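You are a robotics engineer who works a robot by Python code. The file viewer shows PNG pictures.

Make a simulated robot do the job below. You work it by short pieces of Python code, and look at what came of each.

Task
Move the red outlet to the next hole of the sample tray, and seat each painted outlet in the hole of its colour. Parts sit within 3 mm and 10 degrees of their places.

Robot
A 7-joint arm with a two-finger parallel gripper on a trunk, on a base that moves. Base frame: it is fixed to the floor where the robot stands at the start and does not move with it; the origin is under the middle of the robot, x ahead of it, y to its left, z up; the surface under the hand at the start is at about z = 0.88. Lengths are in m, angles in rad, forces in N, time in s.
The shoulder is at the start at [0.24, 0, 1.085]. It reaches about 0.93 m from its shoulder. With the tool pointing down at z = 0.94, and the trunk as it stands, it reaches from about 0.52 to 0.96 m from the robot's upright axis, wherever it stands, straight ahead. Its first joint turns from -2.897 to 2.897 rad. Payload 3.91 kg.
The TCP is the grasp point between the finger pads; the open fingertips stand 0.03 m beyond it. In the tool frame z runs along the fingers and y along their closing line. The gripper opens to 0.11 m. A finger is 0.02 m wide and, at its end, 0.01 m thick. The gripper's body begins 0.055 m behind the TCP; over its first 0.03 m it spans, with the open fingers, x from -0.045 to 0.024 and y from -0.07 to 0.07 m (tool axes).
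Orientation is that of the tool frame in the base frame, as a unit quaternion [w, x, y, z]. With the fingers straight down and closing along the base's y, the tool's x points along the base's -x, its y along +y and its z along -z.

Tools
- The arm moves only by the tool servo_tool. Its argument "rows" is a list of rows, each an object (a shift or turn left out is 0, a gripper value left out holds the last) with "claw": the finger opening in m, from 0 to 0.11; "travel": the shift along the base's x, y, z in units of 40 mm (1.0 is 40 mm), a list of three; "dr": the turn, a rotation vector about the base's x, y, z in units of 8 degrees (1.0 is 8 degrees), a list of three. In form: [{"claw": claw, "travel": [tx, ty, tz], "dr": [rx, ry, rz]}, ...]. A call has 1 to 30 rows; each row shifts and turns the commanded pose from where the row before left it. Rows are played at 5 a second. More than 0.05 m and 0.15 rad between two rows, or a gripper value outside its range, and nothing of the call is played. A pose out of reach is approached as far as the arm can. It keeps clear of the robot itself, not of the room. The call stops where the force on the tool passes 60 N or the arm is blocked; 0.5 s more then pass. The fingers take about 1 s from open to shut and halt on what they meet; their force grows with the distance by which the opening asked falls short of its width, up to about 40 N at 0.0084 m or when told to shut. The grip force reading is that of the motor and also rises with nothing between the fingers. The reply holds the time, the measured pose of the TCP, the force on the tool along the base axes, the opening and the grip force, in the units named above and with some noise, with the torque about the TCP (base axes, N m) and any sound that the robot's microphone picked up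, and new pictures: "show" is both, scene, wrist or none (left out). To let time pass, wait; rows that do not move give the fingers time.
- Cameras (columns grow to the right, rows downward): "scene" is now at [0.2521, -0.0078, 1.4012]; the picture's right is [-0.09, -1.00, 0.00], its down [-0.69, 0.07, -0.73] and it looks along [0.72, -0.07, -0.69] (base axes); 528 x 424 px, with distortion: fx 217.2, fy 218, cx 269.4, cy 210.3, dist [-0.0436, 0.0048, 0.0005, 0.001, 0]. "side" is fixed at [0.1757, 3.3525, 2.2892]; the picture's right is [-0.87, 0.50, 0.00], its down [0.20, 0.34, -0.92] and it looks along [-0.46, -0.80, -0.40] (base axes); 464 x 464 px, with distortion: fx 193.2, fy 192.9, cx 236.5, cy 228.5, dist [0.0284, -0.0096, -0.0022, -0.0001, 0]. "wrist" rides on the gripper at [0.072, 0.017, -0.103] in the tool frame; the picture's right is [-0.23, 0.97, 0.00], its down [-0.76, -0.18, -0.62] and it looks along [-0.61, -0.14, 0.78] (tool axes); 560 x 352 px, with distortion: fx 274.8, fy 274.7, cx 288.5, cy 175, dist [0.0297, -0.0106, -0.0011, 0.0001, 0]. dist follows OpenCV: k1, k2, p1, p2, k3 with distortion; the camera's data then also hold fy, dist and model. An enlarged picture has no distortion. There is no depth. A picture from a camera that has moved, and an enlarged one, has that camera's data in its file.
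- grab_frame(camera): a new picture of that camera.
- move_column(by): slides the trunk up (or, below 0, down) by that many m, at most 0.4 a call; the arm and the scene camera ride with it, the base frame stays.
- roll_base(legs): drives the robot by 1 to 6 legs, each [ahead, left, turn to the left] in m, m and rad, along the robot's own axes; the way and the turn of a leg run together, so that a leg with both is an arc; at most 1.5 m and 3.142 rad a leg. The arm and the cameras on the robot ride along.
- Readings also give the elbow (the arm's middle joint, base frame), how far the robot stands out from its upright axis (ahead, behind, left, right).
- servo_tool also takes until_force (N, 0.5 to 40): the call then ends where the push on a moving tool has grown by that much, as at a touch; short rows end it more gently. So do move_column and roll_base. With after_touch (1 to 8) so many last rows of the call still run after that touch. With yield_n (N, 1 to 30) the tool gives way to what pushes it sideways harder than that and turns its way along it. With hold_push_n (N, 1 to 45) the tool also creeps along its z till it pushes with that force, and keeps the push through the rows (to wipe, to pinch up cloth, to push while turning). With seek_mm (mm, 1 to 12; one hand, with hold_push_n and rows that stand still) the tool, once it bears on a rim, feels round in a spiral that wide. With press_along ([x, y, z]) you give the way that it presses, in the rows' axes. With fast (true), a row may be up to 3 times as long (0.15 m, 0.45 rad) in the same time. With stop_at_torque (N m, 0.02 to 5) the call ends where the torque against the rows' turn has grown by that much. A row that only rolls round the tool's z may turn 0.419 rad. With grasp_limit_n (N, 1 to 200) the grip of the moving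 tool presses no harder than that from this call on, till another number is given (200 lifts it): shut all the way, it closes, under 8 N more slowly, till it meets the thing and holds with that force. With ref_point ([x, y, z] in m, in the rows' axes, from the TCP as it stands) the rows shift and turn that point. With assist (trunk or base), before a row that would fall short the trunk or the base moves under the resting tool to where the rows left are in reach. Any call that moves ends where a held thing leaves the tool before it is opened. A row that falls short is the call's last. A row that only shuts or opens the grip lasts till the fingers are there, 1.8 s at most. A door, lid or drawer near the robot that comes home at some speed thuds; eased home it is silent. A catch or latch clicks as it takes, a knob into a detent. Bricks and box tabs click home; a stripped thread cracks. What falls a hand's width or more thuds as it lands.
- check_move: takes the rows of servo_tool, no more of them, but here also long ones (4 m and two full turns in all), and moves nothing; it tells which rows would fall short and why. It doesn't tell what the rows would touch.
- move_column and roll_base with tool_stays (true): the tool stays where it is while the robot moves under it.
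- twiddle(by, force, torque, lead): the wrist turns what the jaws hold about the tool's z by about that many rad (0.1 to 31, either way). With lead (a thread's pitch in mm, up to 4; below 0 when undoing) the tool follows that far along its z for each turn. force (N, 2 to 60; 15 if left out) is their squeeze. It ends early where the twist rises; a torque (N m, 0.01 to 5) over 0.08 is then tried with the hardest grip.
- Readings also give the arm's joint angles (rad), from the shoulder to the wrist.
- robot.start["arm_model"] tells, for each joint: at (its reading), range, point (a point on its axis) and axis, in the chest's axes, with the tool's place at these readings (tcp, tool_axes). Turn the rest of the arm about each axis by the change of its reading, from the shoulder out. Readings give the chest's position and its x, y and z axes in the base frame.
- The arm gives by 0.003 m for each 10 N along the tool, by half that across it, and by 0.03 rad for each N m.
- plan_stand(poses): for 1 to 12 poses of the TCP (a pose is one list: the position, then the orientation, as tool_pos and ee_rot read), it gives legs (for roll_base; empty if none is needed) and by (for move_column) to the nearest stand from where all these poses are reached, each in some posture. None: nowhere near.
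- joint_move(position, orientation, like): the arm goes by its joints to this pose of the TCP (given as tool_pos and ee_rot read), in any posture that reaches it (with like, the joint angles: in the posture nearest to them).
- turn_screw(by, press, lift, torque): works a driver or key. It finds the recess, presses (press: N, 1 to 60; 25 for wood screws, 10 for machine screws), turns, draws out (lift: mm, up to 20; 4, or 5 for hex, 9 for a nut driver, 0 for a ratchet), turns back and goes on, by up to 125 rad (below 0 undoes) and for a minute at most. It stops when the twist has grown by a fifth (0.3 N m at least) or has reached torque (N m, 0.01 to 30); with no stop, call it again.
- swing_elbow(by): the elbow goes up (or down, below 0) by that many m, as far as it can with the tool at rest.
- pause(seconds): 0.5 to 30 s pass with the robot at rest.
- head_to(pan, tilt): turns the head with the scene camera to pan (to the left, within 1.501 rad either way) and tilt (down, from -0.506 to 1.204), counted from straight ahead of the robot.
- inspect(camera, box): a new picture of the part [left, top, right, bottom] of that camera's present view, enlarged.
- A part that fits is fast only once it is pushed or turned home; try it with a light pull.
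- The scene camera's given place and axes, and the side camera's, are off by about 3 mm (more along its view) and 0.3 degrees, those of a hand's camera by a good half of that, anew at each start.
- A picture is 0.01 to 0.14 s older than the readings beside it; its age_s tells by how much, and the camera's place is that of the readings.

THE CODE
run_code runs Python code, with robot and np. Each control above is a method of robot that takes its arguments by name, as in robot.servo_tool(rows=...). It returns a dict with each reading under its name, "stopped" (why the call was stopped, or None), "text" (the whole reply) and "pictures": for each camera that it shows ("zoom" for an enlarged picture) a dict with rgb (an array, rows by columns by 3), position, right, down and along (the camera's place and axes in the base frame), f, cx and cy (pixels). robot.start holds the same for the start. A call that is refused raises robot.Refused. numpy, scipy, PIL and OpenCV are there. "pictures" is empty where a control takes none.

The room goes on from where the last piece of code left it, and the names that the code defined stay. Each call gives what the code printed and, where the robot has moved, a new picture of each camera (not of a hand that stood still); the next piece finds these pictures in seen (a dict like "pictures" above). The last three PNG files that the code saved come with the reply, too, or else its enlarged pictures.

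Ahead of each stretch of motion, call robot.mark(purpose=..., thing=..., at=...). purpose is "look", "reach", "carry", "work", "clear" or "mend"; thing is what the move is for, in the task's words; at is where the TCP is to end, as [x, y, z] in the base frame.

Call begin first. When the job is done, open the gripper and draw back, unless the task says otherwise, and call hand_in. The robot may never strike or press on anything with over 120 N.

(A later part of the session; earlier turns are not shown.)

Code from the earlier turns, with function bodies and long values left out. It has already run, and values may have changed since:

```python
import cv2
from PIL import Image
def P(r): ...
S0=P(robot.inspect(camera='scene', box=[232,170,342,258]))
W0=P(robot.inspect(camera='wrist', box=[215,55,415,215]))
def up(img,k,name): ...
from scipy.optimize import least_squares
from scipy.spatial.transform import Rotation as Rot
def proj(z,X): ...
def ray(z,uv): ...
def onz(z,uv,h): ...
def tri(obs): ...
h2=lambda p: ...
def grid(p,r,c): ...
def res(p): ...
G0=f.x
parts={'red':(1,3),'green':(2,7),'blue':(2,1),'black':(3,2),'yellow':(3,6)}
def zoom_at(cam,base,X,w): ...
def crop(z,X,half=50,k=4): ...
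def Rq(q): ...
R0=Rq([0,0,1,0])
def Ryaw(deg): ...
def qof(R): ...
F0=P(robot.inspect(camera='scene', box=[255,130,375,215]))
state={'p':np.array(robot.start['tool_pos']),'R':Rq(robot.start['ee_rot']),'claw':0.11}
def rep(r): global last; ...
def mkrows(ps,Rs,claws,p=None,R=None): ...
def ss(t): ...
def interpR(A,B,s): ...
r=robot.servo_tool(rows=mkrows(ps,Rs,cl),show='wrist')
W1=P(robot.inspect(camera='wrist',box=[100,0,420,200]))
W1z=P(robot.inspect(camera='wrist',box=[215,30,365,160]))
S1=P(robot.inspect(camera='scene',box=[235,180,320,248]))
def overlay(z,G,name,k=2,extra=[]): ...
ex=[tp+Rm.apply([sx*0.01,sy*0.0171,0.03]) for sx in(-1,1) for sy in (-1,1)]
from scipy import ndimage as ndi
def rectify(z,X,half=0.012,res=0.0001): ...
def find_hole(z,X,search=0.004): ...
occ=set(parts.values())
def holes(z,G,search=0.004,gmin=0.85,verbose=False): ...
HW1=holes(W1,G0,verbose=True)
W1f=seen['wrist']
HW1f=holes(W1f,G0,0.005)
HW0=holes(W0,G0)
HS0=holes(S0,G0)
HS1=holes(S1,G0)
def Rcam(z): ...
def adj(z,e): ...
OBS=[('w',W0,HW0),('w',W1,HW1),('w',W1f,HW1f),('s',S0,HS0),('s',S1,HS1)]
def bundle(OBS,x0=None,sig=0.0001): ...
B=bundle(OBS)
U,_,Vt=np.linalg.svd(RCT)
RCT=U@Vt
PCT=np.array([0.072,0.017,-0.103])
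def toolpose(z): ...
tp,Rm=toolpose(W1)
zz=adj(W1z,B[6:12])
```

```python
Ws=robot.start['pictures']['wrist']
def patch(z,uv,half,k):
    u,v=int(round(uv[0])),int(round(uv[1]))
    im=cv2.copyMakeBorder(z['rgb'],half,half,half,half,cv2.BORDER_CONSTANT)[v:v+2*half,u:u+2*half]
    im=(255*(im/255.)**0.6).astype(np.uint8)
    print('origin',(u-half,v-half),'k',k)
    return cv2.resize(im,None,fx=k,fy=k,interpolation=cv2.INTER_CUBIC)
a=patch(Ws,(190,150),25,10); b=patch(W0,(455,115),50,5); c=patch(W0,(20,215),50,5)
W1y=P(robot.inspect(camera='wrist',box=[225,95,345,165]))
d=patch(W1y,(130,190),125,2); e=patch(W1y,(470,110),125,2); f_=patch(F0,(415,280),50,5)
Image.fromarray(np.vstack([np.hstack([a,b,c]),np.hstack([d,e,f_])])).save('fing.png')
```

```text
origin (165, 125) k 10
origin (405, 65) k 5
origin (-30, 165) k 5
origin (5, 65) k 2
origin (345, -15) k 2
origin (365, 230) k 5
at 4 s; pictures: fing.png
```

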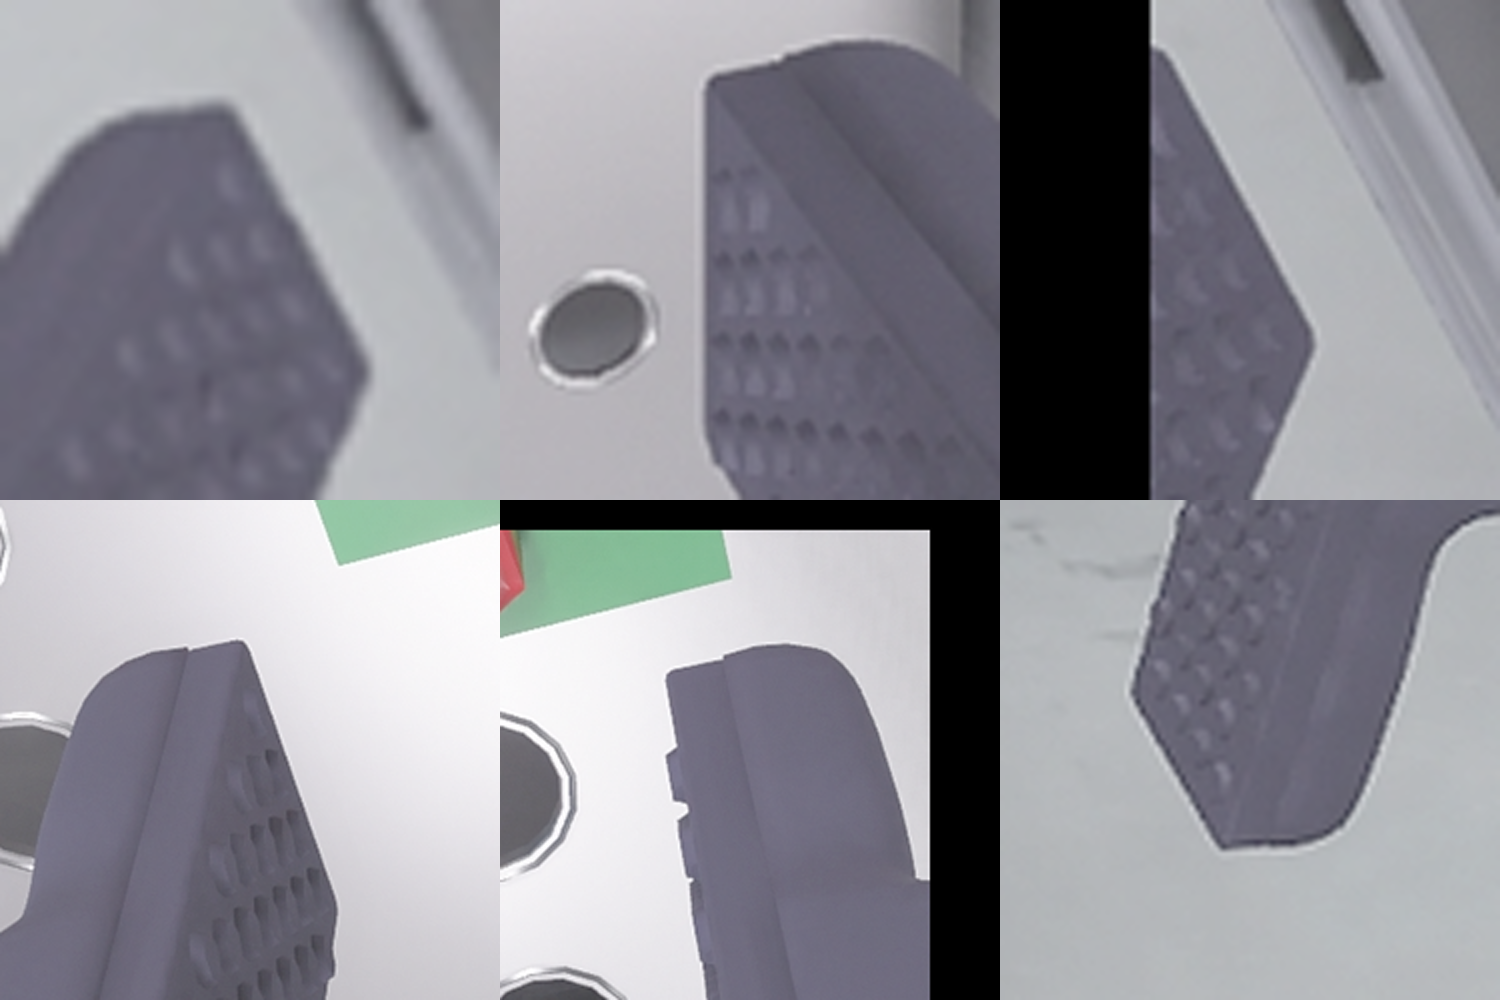

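```python
def pp(uv,k,o): return (np.array(uv,float)+0.5)/k-0.5+o
FO=[('w',Ws,Ws,0.11,1,-1,pp((230,100),10,(165,125)),2),('w',Ws,Ws,0.11,-1,-1,pp((371,372),10,(165,125)),2),
('w',W0,W0,0.11,1,1,pp((206,76),5,(405,65)),1),('w',W0,W0,0.11,-1,1,pp((206,430),5,(405,65)),3),('w',W0,W0,0.11,-1,-1,pp((316,340),5,(-30,165)),1),
('w',W1y,W1,0.034,1,-1,pp((245,139),2,(5,65)),1),('w',W1y,W1,0.034,-1,-1,pp((338,408),2,(5,65)),1.5),('w',W1y,W1,0.034,1,1,pp((166,171),2,(345,-15)),1),
('s',F0,W0,0.11,-1,-1,pp((130,192),5,(365,230)),2),('s',F0,W0,0.11,1,-1,pp((222,351),5,(365,230)),2)]
def bundle2(OBS,x0,sig=0.0001,spose=0.0004,srot=0.0007):
    keys=sorted({tuple(z['position']) for k,z,H in OBS if k=='w'}); NK=len(keys)
    def pz(kind,z,p):
        if kind=='s': return adj(z,p[12:18])
        i=keys.index(tuple(z['position'])); return adj(z,p[6:12]+p[24+6*i:30+6*i])
    def res(p):
        o=[]
        for kind,z,H in OBS:
            zz=pz(kind,z,p)
            for k,h in H.items():
                X=grid(p,*k); o+=list((proj(zz,X)-h['uv'])*((X-zz['position'])@zz['along'])/z['f']/sig)
        for kind,z,zw,w,sx,sy,uv,s in FO:
            tp,Rm=toolpose(zw); X=tp+Rm.apply(np.array([sx*p[18],sy*(w/2+p[19]),p[20]])+p[21:24])
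            zz=adj(z,p[6:12] if kind=='w' else p[12:18])
            o+=list((proj(zz,X)-uv)*((X-zz['position'])@zz['along'])/z['f']/(0.00015*s))
        o+=list(p[6:9]/0.0017)+list(p[9:12]/0.003)+list(p[12:15]/0.003)+list(p[15:18]/0.0052)
        o+=[(p[18]-0.01)/0.0005,(p[19]-0.0003)/0.0005,(p[20]-0.03)/0.0005]+list(p[21:24]/0.0003)
        o+=list((p[24:].reshape(-1,6)/([spose]*3+[srot]*3)).ravel())
        return np.array(o)
    x=np.r_[x0[:18],0.01,0.0003,0.03,np.zeros(3+6*NK)]
    f=least_squares(res,x,loss='soft_l1',f_scale=2,x_scale=0.001)
    sd=np.sqrt(np.diag(np.linalg.inv(f.jac.T@f.jac)))
    print('grid',f.x[:6].round(5),'sd',sd[:6].round(5)); print('wrist',(f.x[6:12]*1000).round(2),(sd[6:12]*1000).round(2)); print('scene',(f.x[12:18]*1000).round(2),(sd[12:18]*1000).round(2))
    print('fing',(f.x[18:24]*1000).round(2)); print((f.x[24:].reshape(-1,6)*1000).round(2))
    n=len(f.fun)-18-6*NK; print('finger res',f.fun[n-2*len(FO):n].round(1),'cost',f.cost)
    return f.x
B2=bundle2(OBS,B,spose=0.00005,srot=0.0001)
B2=bundle2(OBS,B,spose=0.001,srot=0.002)
print(grid(B2,1,3))
```

```text
grid [0.59193 0.02155 0.9582  0.0357  0.05772 0.02574] sd [1.10e-04 1.10e-04 6.70e-04 1.57e-03 7.00e-05 3.00e-05]
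wrist [-1.19 -0.04 -3.2  -1.03 -1.31 -2.82] [0.26 0.43 0.54 0.58 1.05 1.25]
scene [ 0.28 -0.63  1.31 -2.35 -2.16  5.58] [0.59 0.54 0.58 0.58 1.23 1.11]
fing [ 9.580e+00  7.800e-01  3.014e+01  1.000e-02 -1.590e+00  5.000e-02]
[[-0.01 -0.    0.    0.01 -0.04  0.05]
 [-0.01  0.01 -0.   -0.02  0.03 -0.05]]
finger res [ 0.5  0.4  0.9 -0.3  0.5 -0.3  0.2  0.7  0.1  0.2 -0.1 -0.3 -0.1 -0.7
 -0.3 -0.1  0.3 -0.2 -0.3 -1. ] cost 40.63560034858576
grid [0.59144 0.02228 0.95979 0.03609 0.05745 0.02561] sd [0.00082 0.00084 0.00149 0.00206 0.00028 0.00012]
wrist [ 0.1  -0.28 -3.19 -1.11 -0.48 -2.73] [0.39 0.47 0.65 1.42 1.57 1.45]
scene [-0.52 -0.68  2.59 -1.85 -2.54  5.34] [0.87 0.61 1.69 0.77 1.55 1.45]
fing [ 9.58  0.73 30.11 -0.05 -0.16  0.04]
[[-0.   -0.03  0.07 -0.28 -0.8  -0.03]
 [-0.44  1.45  0.18 -1.09 -0.1  -0.76]]
finger res [ 0.3  0.4  0.7 -0.2  0.5 -0.2  0.2  0.7 -0.3  0.4 -0.1 -0.3 -0.1 -0.6
 -0.6 -0.   0.1  0.2 -0.4 -0.5] cost 30.309129602201438
[ 0.65163038 -0.05242192  0.95979429]
at 4 s; pictures: none, as the robot has not moved
```

```python
G=B2[:6].copy(); E=B2[6:12].copy(); FOFF=B2[21:24].copy()
def set_handeye():
    global R_ct,p_ct
    tp,Rm=toolpose(W1); zz=adj(W1,E); M=Rcam(zz)
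    R_ct=M.T@Rm.as_matrix(); p_ct=M.T@(tp+Rm.apply(FOFF)-zz['position'])
set_handeye()
def withpose(z,pos,M):
    o=dict(z); o['position']=pos; o['right'],o['down'],o['along']=M.T; return o
def localize(zs,verbose=True):
    e=E.copy(); Hs=None
    for it,srch in enumerate((0.004,0.002)):
        Hs=[holes(adj(z,e),G,srch,0.8) for z in zs]
        def res(q):
            o=[]
            for z,H in zip(zs,Hs):
                zz=adj(z,q)
                for k,h in H.items():
                    X=grid(G,*k); o+=list((proj(zz,X)-h['uv'])*((X-zz['position'])@zz['along'])/z['f']/0.0001)
            return np.r_[o,(q-E)[:3]/0.002,(q-E)[3:]/0.003]
        f=least_squares(res,e,loss='soft_l1',f_scale=1.5,x_scale=0.001); e=f.x
    zz=adj(zs[0],e); M=Rcam(zz); tcp=zz['position']+M@p_ct; R=Rot.from_matrix(M@R_ct)
    tip=tcp+R.apply([0,0,0.03])
    if verbose: print('n',[len(H) for H in Hs],'rms',np.std(f.fun[:-6]).round(2),'tip',tip.round(4),'h',round((tip[2]-G[2])*1000,2),'ypr',(R*R0.inv()).as_euler('ZYX',degrees=True).round(2),'tcp-camFK',((tcp-toolpose(zs[0])[0])*1000).round(1))
    return dict(tip=tip,tcp=tcp,R=R,e=e,Hs=Hs,zs=zs)
def look():
    zs=[P(robot.inspect(camera='wrist',box=b)) for b in ([10,0,290,175],[270,0,550,175],[150,70,430,245])]
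    L=localize(zs); OBS.extend([('w',z,H) for z,H in zip(zs,L['Hs'])]); return L
L=look()
def part_top(L,z,name,k):
    pass
tgt=grid(G,1,3)+[0,0,0.003]; d=tgt-L['tip']; print(d)
n=7; ts=np.arange(1,n+1)/n
pa=state['p']; Rt=Ryaw(91.5)
ps=[pa+np.r_[d[:2]*ss(t/0.6),d[2]*ss(t)] for t in ts]
Rs=[interpR(state['R'],Rt,ss(t/0.6)) for t in ts]
r=robot.servo_tool(rows=mkrows(ps,Rs,[None]*n)); rep(r)
state.update(p=ps[-1],R=Rt)
L=look(); print('tip-hole mm',((L['tip']-grid(G,1,3))*1000).round(2))
Z=P(robot.inspect(camera='wrist',box=[230,80,350,170])); up(Z['rgb'],2,'z.png')
S=P(robot.inspect(camera='scene',box=[235,190,320,255])); up(S['rgb'],2,'s.png')
```

```text
n [8, 7, 6] rms 0.26 tip [ 0.6511 -0.0543  1.0213] h 61.47 ypr [ 8.971e+01 -3.000e-02 -1.000e-02] tcp-camFK [0.9 1.2 0.8]
[ 0.00048995  0.0018973  -0.05847011]
t 5.6 pos [0.6488, -0.0532, 0.993] yaw,pitch,roll [ 9.154e+01 -8.000e-02  2.400e-01] F [0.5, 1.2, 1.1] T [0.04, -0.05, 0.03] w 0.0342 gf 0.1 stopped None
n [5, 3, 7] rms 0.24 tip [ 0.6514 -0.0532  0.9623] h 2.46 ypr [ 9.142e+01 -8.000e-02  0.000e+00] tcp-camFK [ 1.8  1.  -0.9]
tip-hole mm [-0.19 -0.81  2.46]
at 6 s; pictures: scene, wrist, side, z.png, s.png
```

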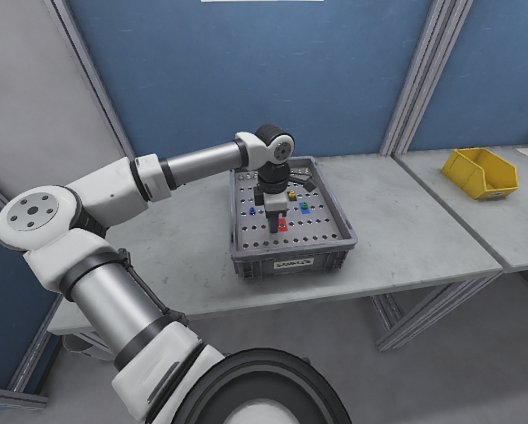

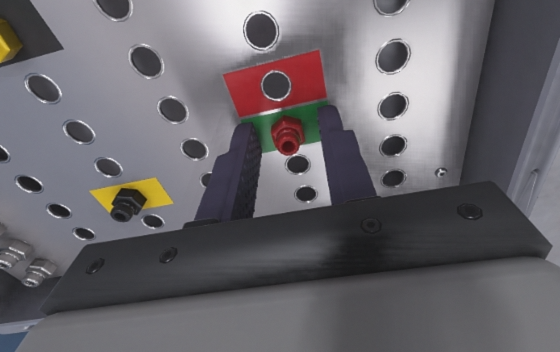

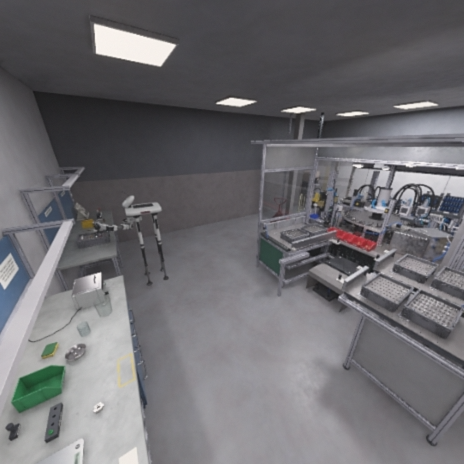

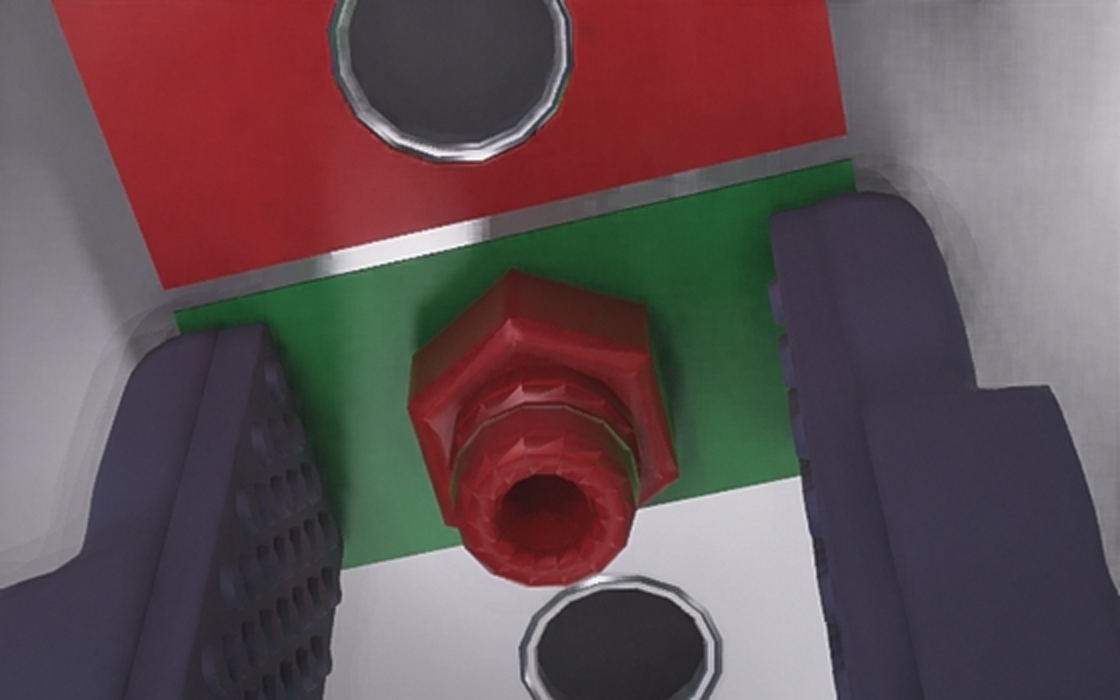

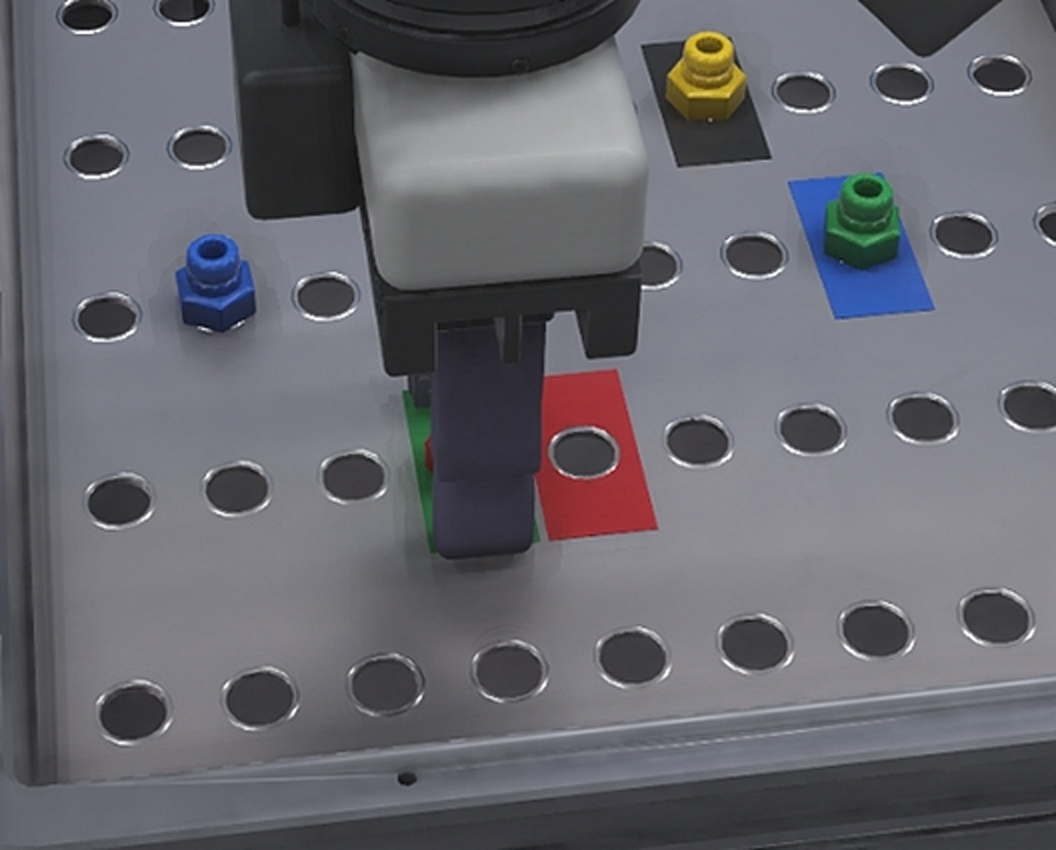

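```python
Zpre=adj(Z,L['e'])
for uv in [(512,268),(647,305),(414,357)]: print('base corner',((onz(Zpre,h2(uv),G[2]+0.0005)-grid(G,1,3))*1000).round(1))
for hh in (0.018,0.019,0.020,0.021): print('top',hh,((onz(Zpre,h2((546,513)),G[2]+hh)-grid(G,1,3))*1000).round(1))
r=robot.servo_tool(rows=[{'claw':0.0}],grasp_limit_n=25); rep(r)
Lg=look(); print('tip-hole mm',((Lg['tip']-grid(G,1,3))*1000).round(2))
BOX=[235,85,345,165]
Zg=P(robot.inspect(camera='wrist',box=BOX)); up(Zg['rgb'],2,'zg.png')
assert 0.013<r['gripper_width']<0.019
robot.mark(purpose='carry',thing='red outlet',at=list(grid(G,1,4)+[0,0,0.0325]))
n=5; ts=np.arange(1,n+1)/n; pa=state['p']
ps=[pa+[0,0,0.030*ss(t)] for t in ts]
r=robot.servo_tool(rows=mkrows(ps,[state['R']]*n,[None]*n)); rep(r); state.update(p=ps[-1])
L=look(); print('tip-hole mm',((L['tip']-grid(G,1,3))*1000).round(2))
Z=P(robot.inspect(camera='wrist',box=BOX)); up(Z['rgb'],2,'z.png')
S=P(robot.inspect(camera='scene',box=[235,190,320,255])); up(S['rgb'],2,'s.png')
```

```text
base corner [ 0.3 -9.5  0.5]
base corner [-8.4 -4.8  0.5]
base corner [ 8.6 -4.1  0.5]
top 0.018 [-0.3 -0.3 18. ]
top 0.019 [-0.4 -0.9 19. ]
top 0.02 [-0.5 -1.5 20. ]
top 0.021 [-0.7 -2.2 21. ]
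t 7.0 pos [0.6487, -0.0533, 0.993] yaw,pitch,roll [ 9.154e+01 -8.000e-02  2.400e-01] F [-0.4, -0.9, -0.1] T [-0.01, 0.0, 0.0] w 0.016 gf 23.5 stopped None
n [6, 3, 6] rms 0.3 tip [ 0.6514 -0.0534  0.9622] h 2.37 ypr [ 9.144e+01 -4.000e-02 -3.000e-02] tcp-camFK [ 1.7  1.1 -1. ]
tip-hole mm [-0.28 -1.01  2.37]
t 8.3 pos [0.6487, -0.0516, 1.0221] yaw,pitch,roll [ 9.154e+01 -8.000e-02  2.400e-01] F [0.9, 0.3, -0.6] T [0.0, 0.0, 0.0] w 0.016 gf 23.2 stopped None
n [7, 4, 7] rms 0.37 tip [ 0.6513 -0.0532  0.9924] h 32.57 ypr [ 9.146e+01 -7.000e-02  6.000e-02] tcp-camFK [ 3.3 -1.5 -1.6]
tip-hole mm [-0.36 -0.82 32.57]
at 8 s; pictures: scene, wrist, side, zg.png, z.png, s.png
```

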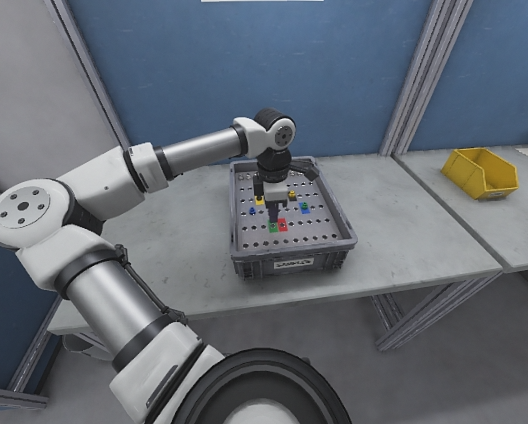

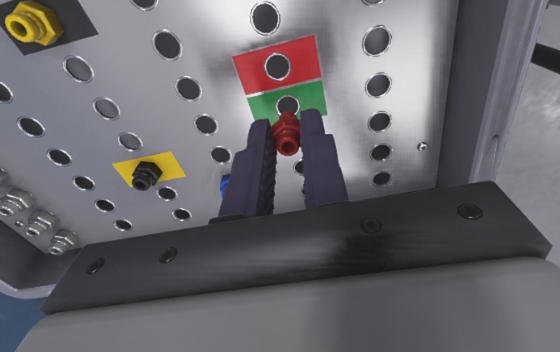

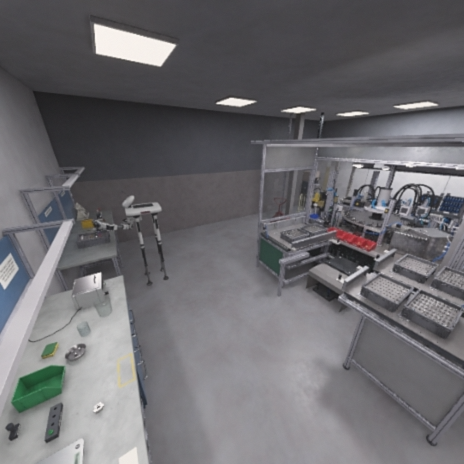

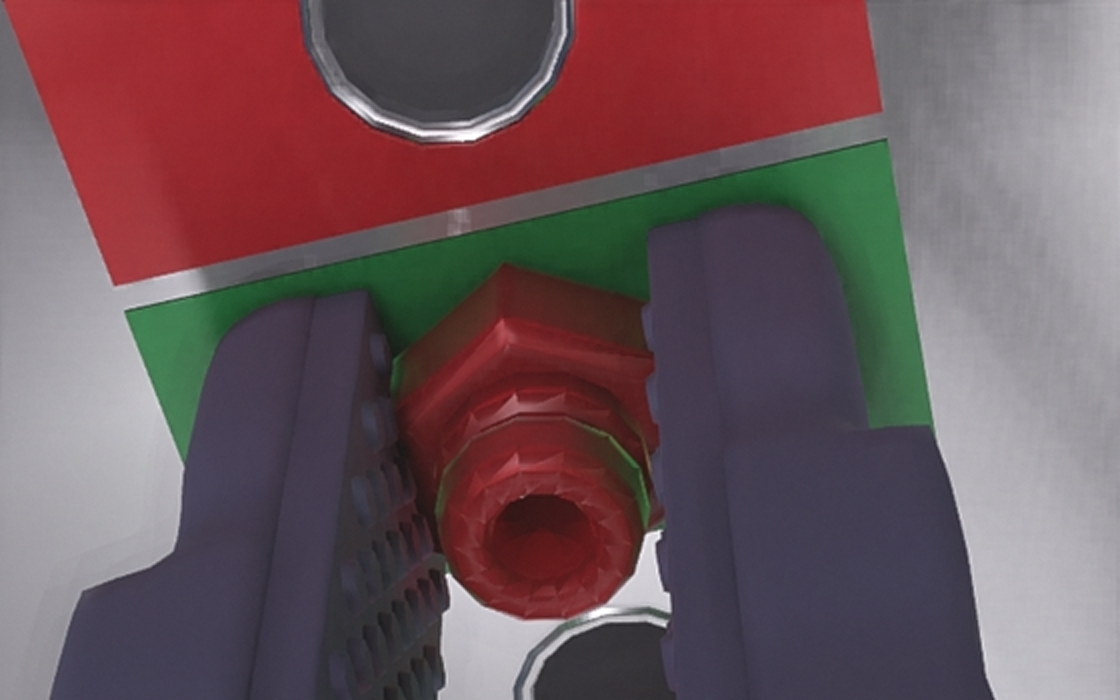

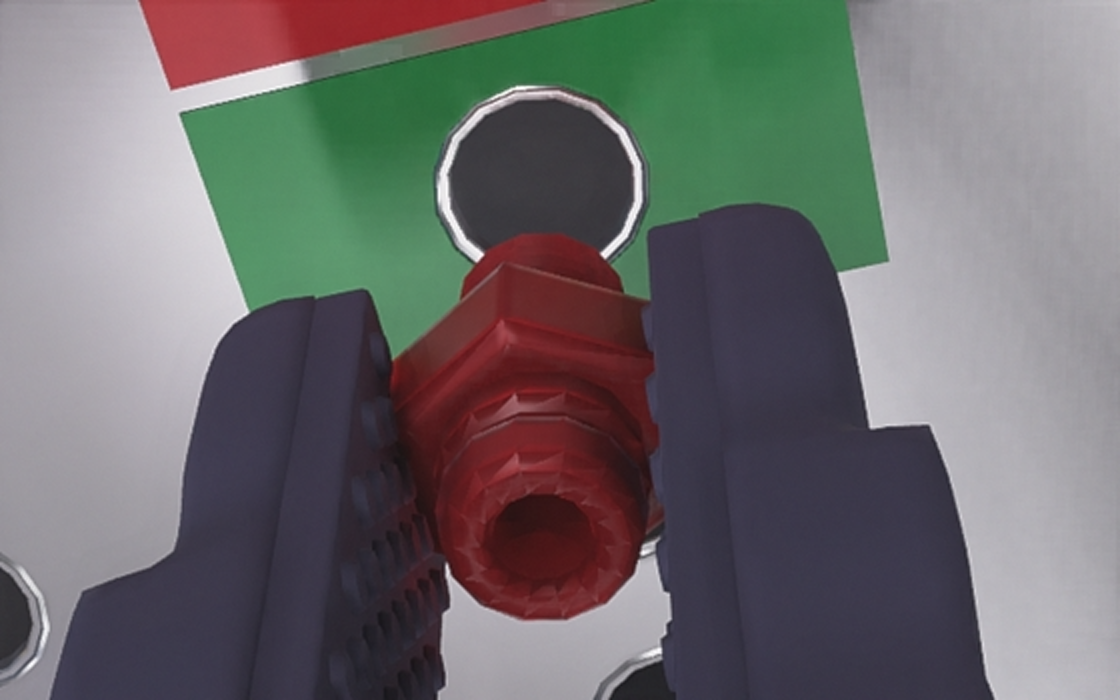

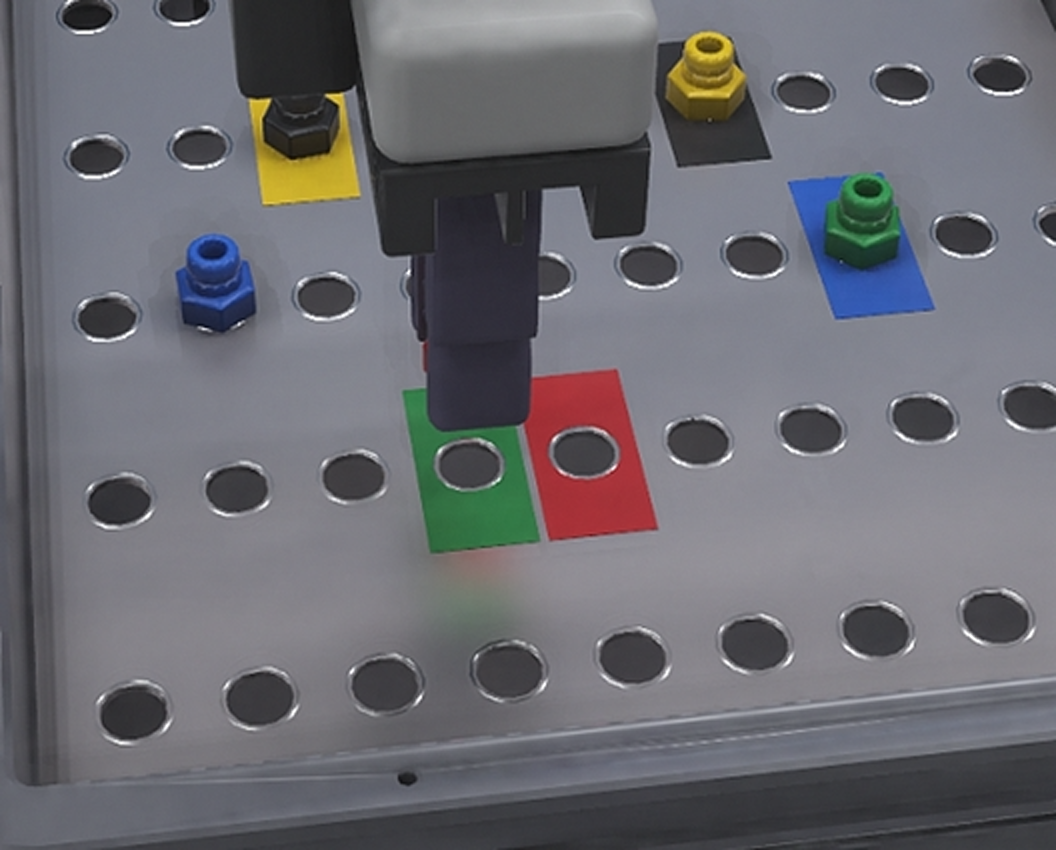

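```python
Zl=adj(Z,L['e'])
offp=grid(G,1,3)-Lg['tip']   # hex underside centre relative to the tips at the grip
base=L['tip']+offp
pts=[(462,295),(470,268),(492,246),(520,235),(566,235),(600,252),(618,275),(623,293)]
for ln in (0.010,0.012,0.013,0.014,0.015,0.016,0.018):
    Q=np.array([onz(Zl,h2(uv),base[2]-ln)-base for uv in pts])[:,:2]*1000
    f=least_squares(lambda p:np.hypot(*(Q-p[:2]).T)-p[2],[0,0,6]); print(ln,f.x.round(2))
B3=bundle2(OBS,B2,spose=0.001,srot=0.002)
```

```text
0.01 [-0.21 -0.64  5.56]
0.012 [0.   0.38 5.63]
0.013 [0.11 0.89 5.67]
0.014 [0.22 1.4  5.71]
0.015 [0.32 1.91 5.75]
0.016 [0.43 2.41 5.78]
0.018 [0.64 3.43 5.86]
grid [0.59043 0.02147 0.96159 0.03637 0.05712 0.02546] sd [4.90e-04 6.90e-04 1.04e-03 1.82e-03 2.10e-04 9.00e-05]
wrist [ 0.27 -0.26 -3.1  -1.13 -1.99 -3.13] [0.35 0.45 0.61 1.04 1.33 1.37]
scene [ 0.11 -0.79  3.88 -1.79 -2.73  5.15] [0.8  0.57 1.52 0.62 1.38 1.29]
fing [ 9.580e+00  7.200e-01  3.009e+01 -7.000e-02 -2.500e-01  3.000e-02]
[[-0.28 -0.31  0.13 -0.28  0.58  0.03]
 [ 0.74  1.67 -0.51 -0.85  0.86 -0.82]
 [-1.87 -1.32 -0.23 -0.08 -1.63 -0.63]
 [ 0.06  0.87  0.61 -0.   -0.96 -0.05]
 [ 0.03  0.86  0.52 -0.43 -0.9   0.37]]
finger res [ 0.3  0.4  0.7 -0.2  0.6 -0.2  0.3  0.7 -0.2  0.3 -0.2 -0.3 -0.1 -0.6
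 -0.7  0.   0.   0.2 -0.4 -0.4] cost 50.31665173286229
at 8 s; pictures: none, as the robot has not moved
```

```python
G=B3[:6].copy(); E=B3[6:12].copy(); FOFF=B3[21:24].copy(); set_handeye()
Lg=localize(Lg['zs']); L=localize(L['zs'])
def grip_offset(Lg,k):  # underside centre of the hexagon in tool axes from the tips
    return Lg['R'].inv().apply(grid(G,*k)-Lg['tip'])
off=grip_offset(Lg,(1,3)); print('off',off*1000)
def partpos(L,off): return L['tip']+L['R'].apply(off)
occ.discard((1,3))
d=grid(G,1,4)+[0,0,0.016]-partpos(L,off); print(d)
n=5; ts=np.arange(1,n+1)/n; pa=state['p']
ps=[pa+np.r_[d[:2]*ss(t/0.8),d[2]*ss((t-0.2)/0.8)] for t in ts]
r=robot.servo_tool(rows=mkrows(ps,[state['R']]*n,[None]*n)); rep(r); state.update(p=ps[-1])
L=look(); print('part-hole mm',((partpos(L,off)-grid(G,1,4))*1000).round(2))
Z=P(robot.inspect(camera='wrist',box=BOX)); up(Z['rgb'],2,'z.png')
```

```text
n [6, 3, 6] rms 0.29 tip [ 0.6501 -0.0534  0.9632] h 1.63 ypr [ 9.149e+01 -6.000e-02  5.000e-02] tcp-camFK [0.5 1.1 0. ]
n [7, 4, 7] rms 0.37 tip [ 0.65   -0.0532  0.9932] h 31.65 ypr [ 9.151e+01 -9.000e-02  1.300e-01] tcp-camFK [ 2.1 -1.5 -0.7]
off [-0.60882005 -0.20186365  1.62660605]
[ 0.00101532 -0.02564284 -0.01402808]
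t 9.7 pos [0.6502, -0.0781, 1.0081] yaw,pitch,roll [ 9.154e+01 -8.000e-02  2.400e-01] F [0.3, 0.3, -1.1] T [0.0, 0.02, 0.0] w 0.016 gf 23.0 stopped None
n [6, 4, 6] rms 0.35 tip [ 0.6511 -0.079   0.9786] h 17.03 ypr [ 9.148e+01 -1.000e-01  4.000e-02] tcp-camFK [ 1.6 -1.2  1. ]
part-hole mm [ 0.11 -0.11 15.4 ]
at 10 s; pictures: scene, wrist, side, z.png
```

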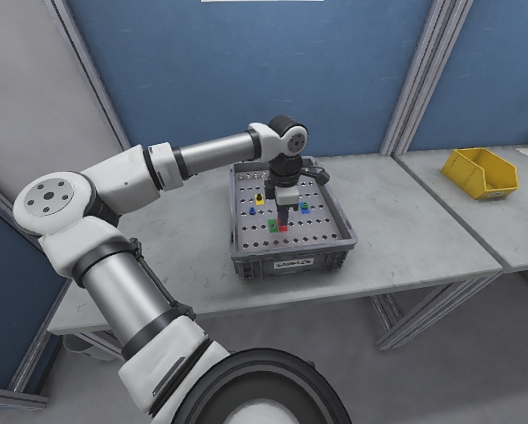

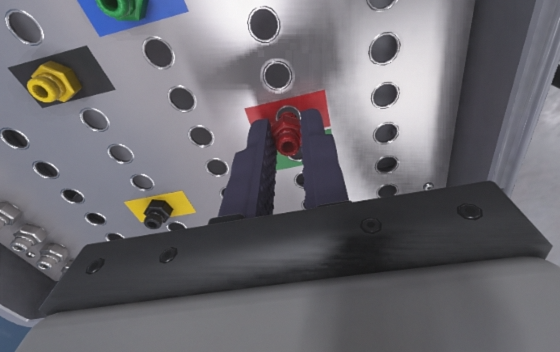

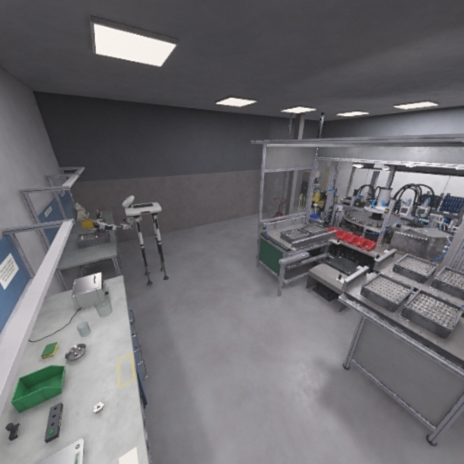

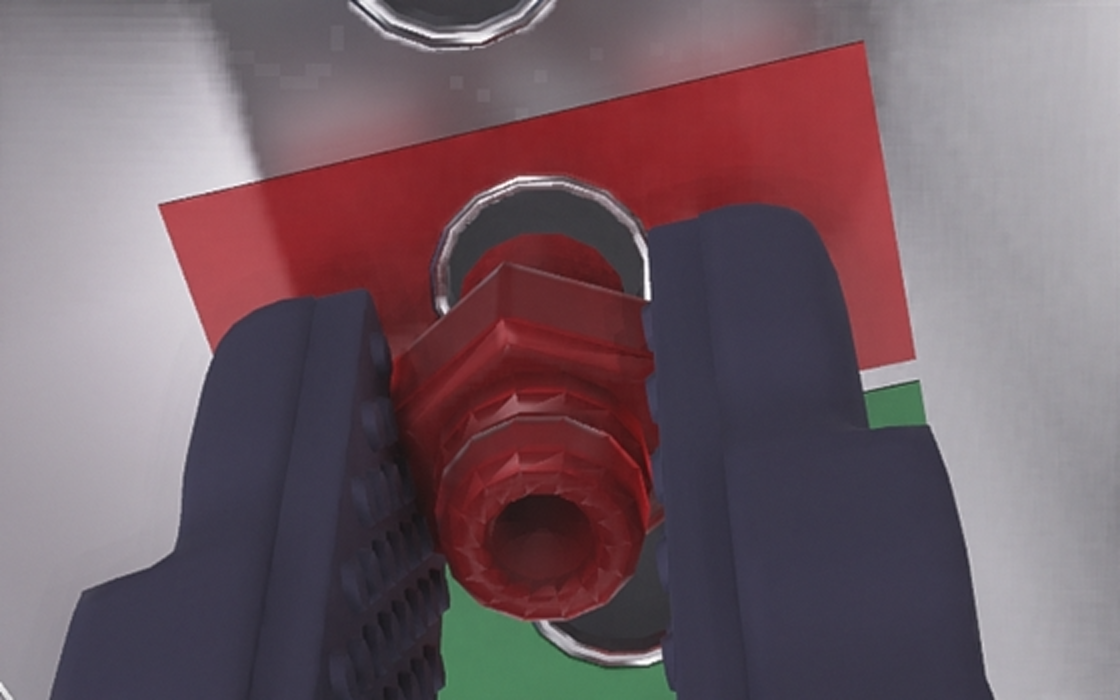

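```python
def insert(k,off,L,over=0.0006):
    d=grid(G,*k)-partpos(L,off); d[2]-=over
    pa=state['p']; fz=[0.15,0.42,0.7,0.9,1.0]
    ps=[pa+np.r_[d[:2],d[2]*f] for f in fz]
    r=robot.servo_tool(rows=mkrows(ps,[state['R']]*5,[None]*5),until_force=6); rep(r); print(r['text'].split('\n')[0])
    L2=look(); e=(partpos(L2,off)-grid(G,*k))*1000; print('part-hole mm',e.round(2))
    state.update(p=ps[-1])
    Z=P(robot.inspect(camera='wrist',box=BOX)); up(Z['rgb'],2,'zin.png')
    return r,L2,e
r,L,e=insert((1,4),off,L)
```

```text
t 11.0 pos [0.6507, -0.0788, 0.9927] yaw,pitch,roll [ 9.154e+01 -8.000e-02  2.400e-01] F [0.7, 0.0, 0.9] T [0.04, -0.02, -0.03] w 0.016 gf 23.1 stopped None
t: 11.0
n [5, 3, 6] rms 0.27 tip [ 0.6515 -0.079   0.9632] h 1.62 ypr [ 9.148e+01 -1.100e-01  7.000e-02] tcp-camFK [-0.2 -0.1  0.4]
part-hole mm [ 0.5  -0.17 -0.01]
at 11 s; pictures: scene, wrist, side, zin.png
```

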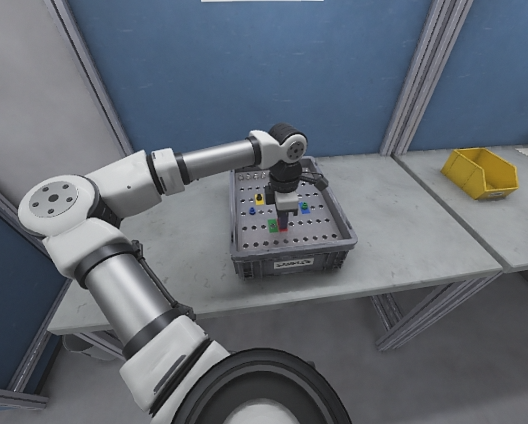

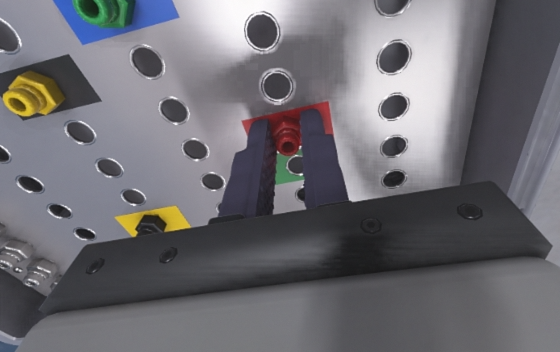

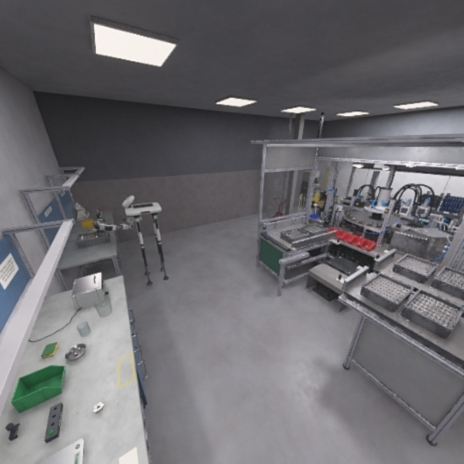

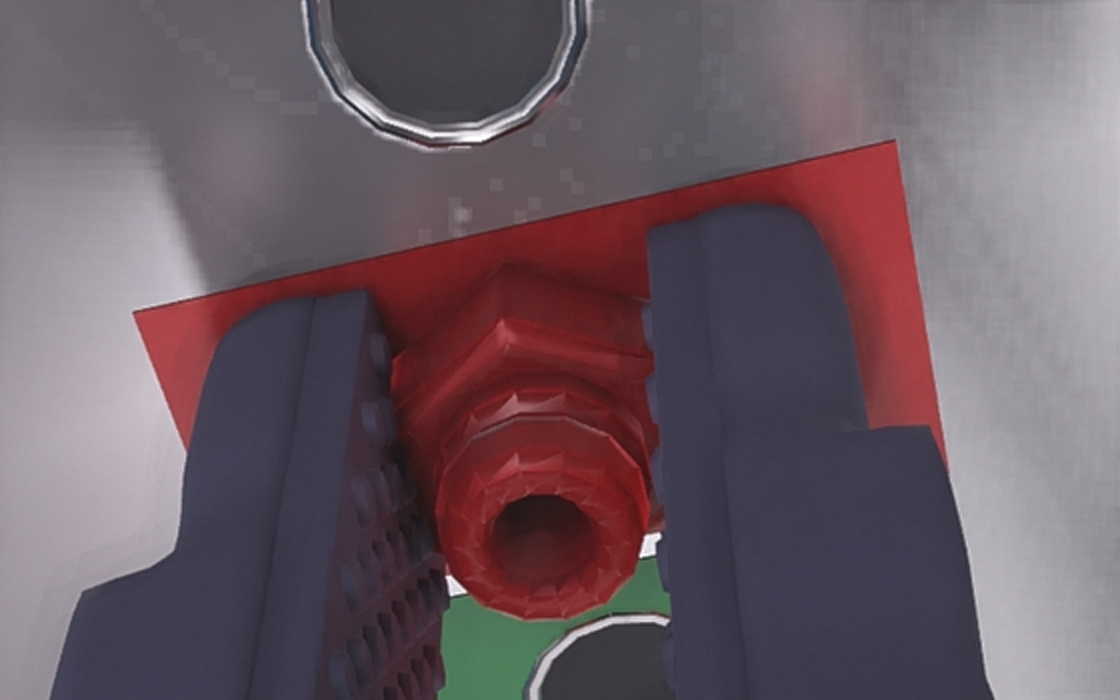

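```python
def hop(L,tip_goal,yaw,H,nlat,claw=None,nup=4,ndn=4,lead=2.6,trail=2.6):
    # from the localized tips to tip_goal over an arc whose top has the tips H above the plate
    d=tip_goal-L['tip']; h0=L['tip'][2]-G[2]; h1=tip_goal[2]-G[2]
    N=int(round(lead+nlat+trail)); pa=state['p']; Rt=Ryaw(yaw); ps=[];Rs=[]
    for i in range(1,N+1):
        s=ss((i-lead)/(N-trail-lead))
        dz=(H-h0)*ss(i/nup)+(h1-H)*ss((i-(N-ndn))/ndn)
        ps.append(pa+np.r_[d[:2]*s,dz]); Rs.append(interpR(state['R'],Rt,s))
    print('path mm',[(round(np.linalg.norm((p-pa)[:2])*1000),round((p[2]-pa[2]+h0)*1000)) for p in ps])
    r=robot.servo_tool(rows=mkrows(ps,Rs,[claw]*N)); rep(r); state.update(p=ps[-1],R=Rt); return r
def release(name,k):
    robot.mark(purpose='clear',thing=name+' outlet',at=list(grid(G,*k)+[0,0,0.032]))
    r=robot.servo_tool(rows=[{'claw':0.032}]); rep(r); occ.add(k); parts[name]=k
def reach(name,yaw,L,nlat):
    k=parts[name]; goal=grid(G,*k)+[0,0,0.0027]
    robot.mark(purpose='reach',thing=name+' outlet',at=list(goal+[0,0,0.03]))
    r=hop(L,goal,yaw,0.036,nlat)
    L=look(); print('tip-hole mm',((L['tip']-grid(G,*k))*1000).round(2))
    Z=P(robot.inspect(camera='wrist',box=BOX)); up(Z['rgb'],2,'z.png')
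    return L,Z
release('red',(1,4))
L,Z=reach('green',109,L,6)
S=P(robot.inspect(camera='scene',box=[245,190,330,255])); up(S['rgb'],2,'s.png')
```

```text
t 11.8 pos [0.6507, -0.0788, 0.9927] yaw,pitch,roll [ 9.154e+01 -8.000e-02  2.400e-01] F [0.1, 0.1, 1.0] T [0.0, 0.01, -0.02] w 0.0323 gf 0.1 stopped None
path mm [(0, 7), (0, 19), (1, 31), (14, 36), (35, 36), (59, 36), (81, 36), (93, 31), (95, 19), (95, 8), (95, 3)]
t 14.4 pos [0.7089, -0.1518, 0.9927] yaw,pitch,roll [ 1.0871e+02 -1.6000e-01 -3.0000e-02] F [0.3, 0.9, -0.4] T [0.02, -0.01, 0.03] w 0.0323 gf 0.0 stopped None
n [3, 8, 6] rms 0.38 tip [ 0.7109 -0.1527  0.9646] h 3.03 ypr [ 1.0867e+02 -5.0000e-02 -6.0000e-02] tcp-camFK [ 1.7 -0.  -0.4]
tip-hole mm [-0.13 -0.26  3.03]
at 14 s; pictures: scene, wrist, side, z.png, s.png
```

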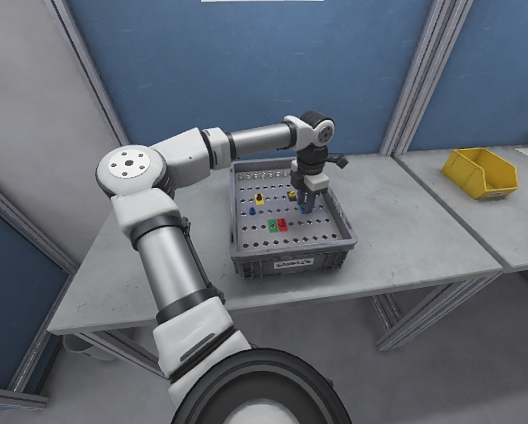

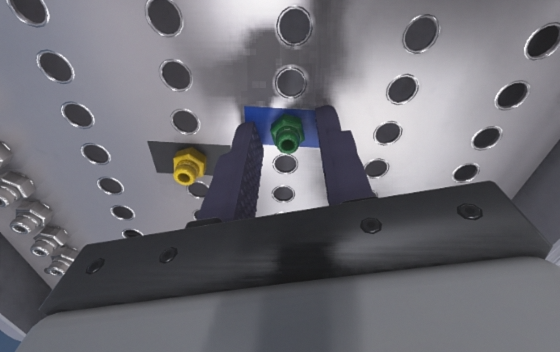

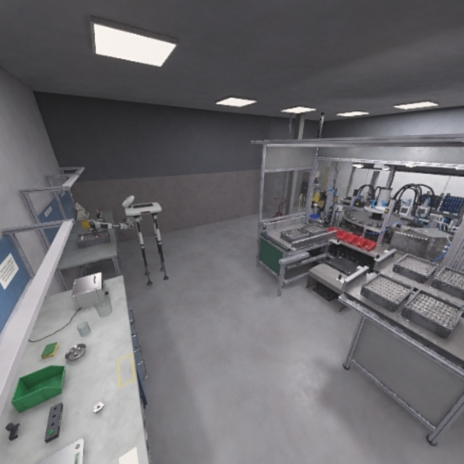

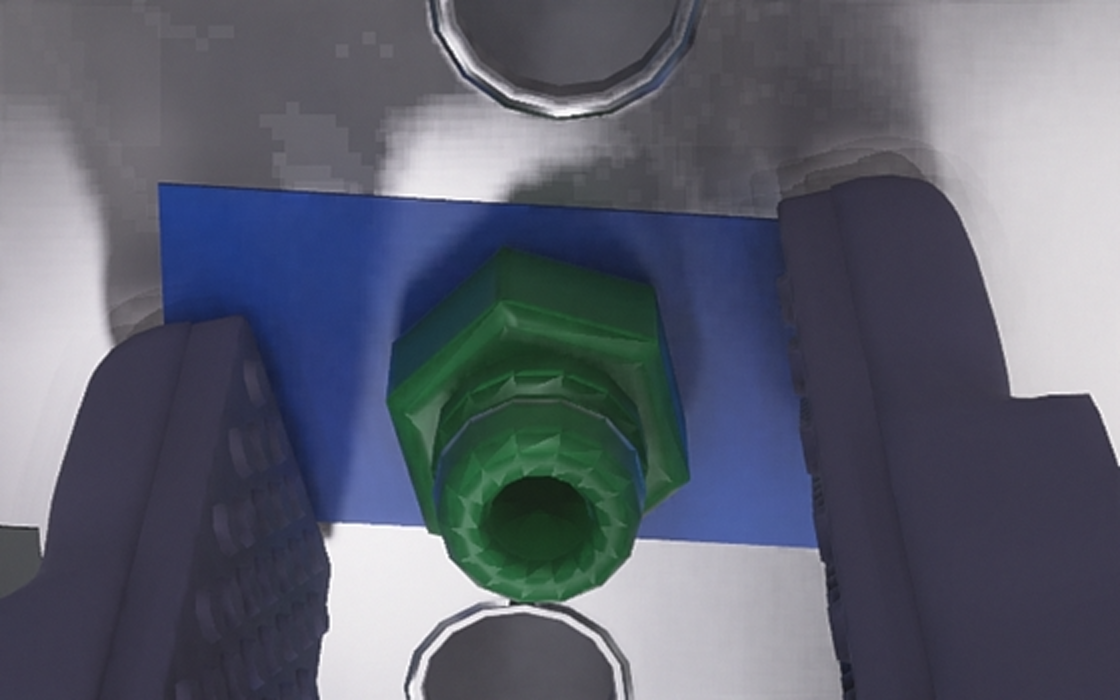

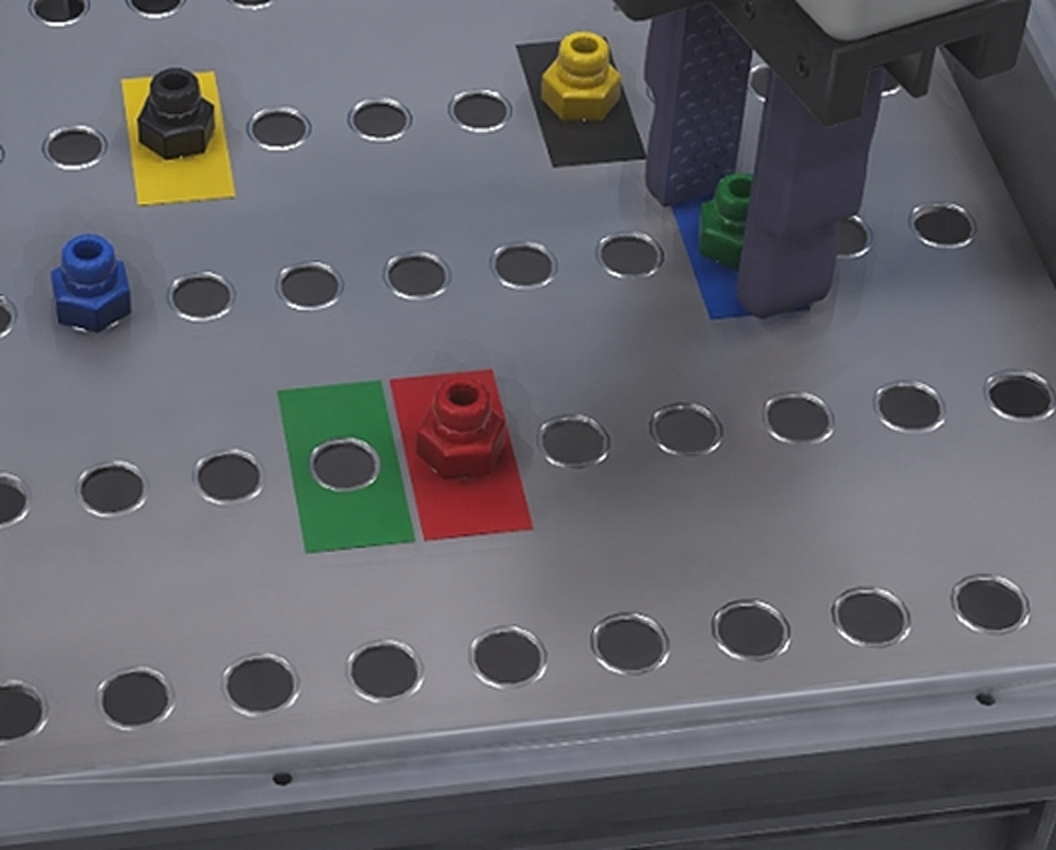

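```python
def grip(name,L,h=0.0021):
    k=parts[name]; d=grid(G,*k)+[0,0,h]-L['tip']; p=state['p']+d
    r=robot.servo_tool(rows=mkrows([p],[state['R']],[0.0]) + [{'claw':0.0}],grasp_limit_n=25); rep(r); state.update(p=p)
    assert 0.014<r['gripper_width']<0.018 and r['gripper_force']>15
    Lg=look(); off=grip_offset(Lg,k); print('off',(off*1000).round(2))
    Zg=P(robot.inspect(camera='wrist',box=BOX)); up(Zg['rgb'],2,'zg.png')
    return Lg,off
def carry(name,k,Lg,off,yaw,nlat,H=0.042):
    occ.discard(parts[name])
    robot.mark(purpose='carry',thing=name+' outlet',at=list(grid(G,*k)+[0,0,0.032]))
    dR=Ryaw(yaw)*state['R'].inv()
    goal=grid(G,*k)+[0,0,0.0165]-(dR*Lg['R']).apply(off)
    r=hop(Lg,goal,yaw,H,nlat,nup=5,ndn=4,lead=3,trail=2)
    L=look(); print('part-hole mm',((partpos(L,off)-grid(G,*k))*1000).round(2))
    Z=P(robot.inspect(camera='wrist',box=BOX))
    zz=adj(Z,L['e']); im=cv2.resize(Z['rgb'],None,fx=2,fy=2,interpolation=cv2.INTER_CUBIC).copy()
    for rad,dz in ((0.0056,-0.0115),(0.003,0.0175)):
        for a in np.linspace(0,2*np.pi,24,endpoint=False):
            u,v=(proj(zz,partpos(L,off)+[rad*np.cos(a),rad*np.sin(a),dz])+0.5)*2-0.5; cv2.circle(im,(int(round(u)),int(round(v))),2,(255,255,255),-1)
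    Image.fromarray(im).save('z.png')
    return L,Z
Lg,off=grip('green',L)
L,Z=carry('green',(1,3),Lg,off,109,7)
```

```text
t 16.0 pos [0.7103, -0.152, 0.9919] yaw,pitch,roll [ 1.0922e+02 -1.6000e-01 -3.0000e-02] F [-0.4, 0.1, 0.1] T [-0.02, -0.01, 0.01] w 0.0158 gf 21.4 stopped None
n [4, 7, 5] rms 0.45 tip [ 0.711  -0.1528  0.9634] h 1.84 ypr [ 1.0916e+02 -5.0000e-02 -9.0000e-02] tcp-camFK [ 0.9 -0.4  0.2]
off [-0.26 -0.13  1.84]
path mm [(0, 6), (0, 16), (0, 28), (6, 38), (23, 42), (46, 42), (71, 42), (94, 42), (110, 38), (117, 30), (117, 22), (117, 18)]
t 18.7 pos [0.6489, -0.0516, 1.0095] yaw,pitch,roll [ 1.0906e+02 -2.5000e-01  4.0000e-02] F [-0.4, 0.5, 0.8] T [0.0, 0.01, -0.01] w 0.0158 gf 22.1 stopped None
n [5, 4, 5] rms 0.17 tip [ 0.6494 -0.0521  0.9799] h 18.34 ypr [ 1.0917e+02 -1.5000e-01 -4.0000e-02] tcp-camFK [0.2 0.5 0.2]
part-hole mm [-0.84  0.98 16.51]
at 19 s; pictures: scene, wrist, side, zg.png, z.png
```

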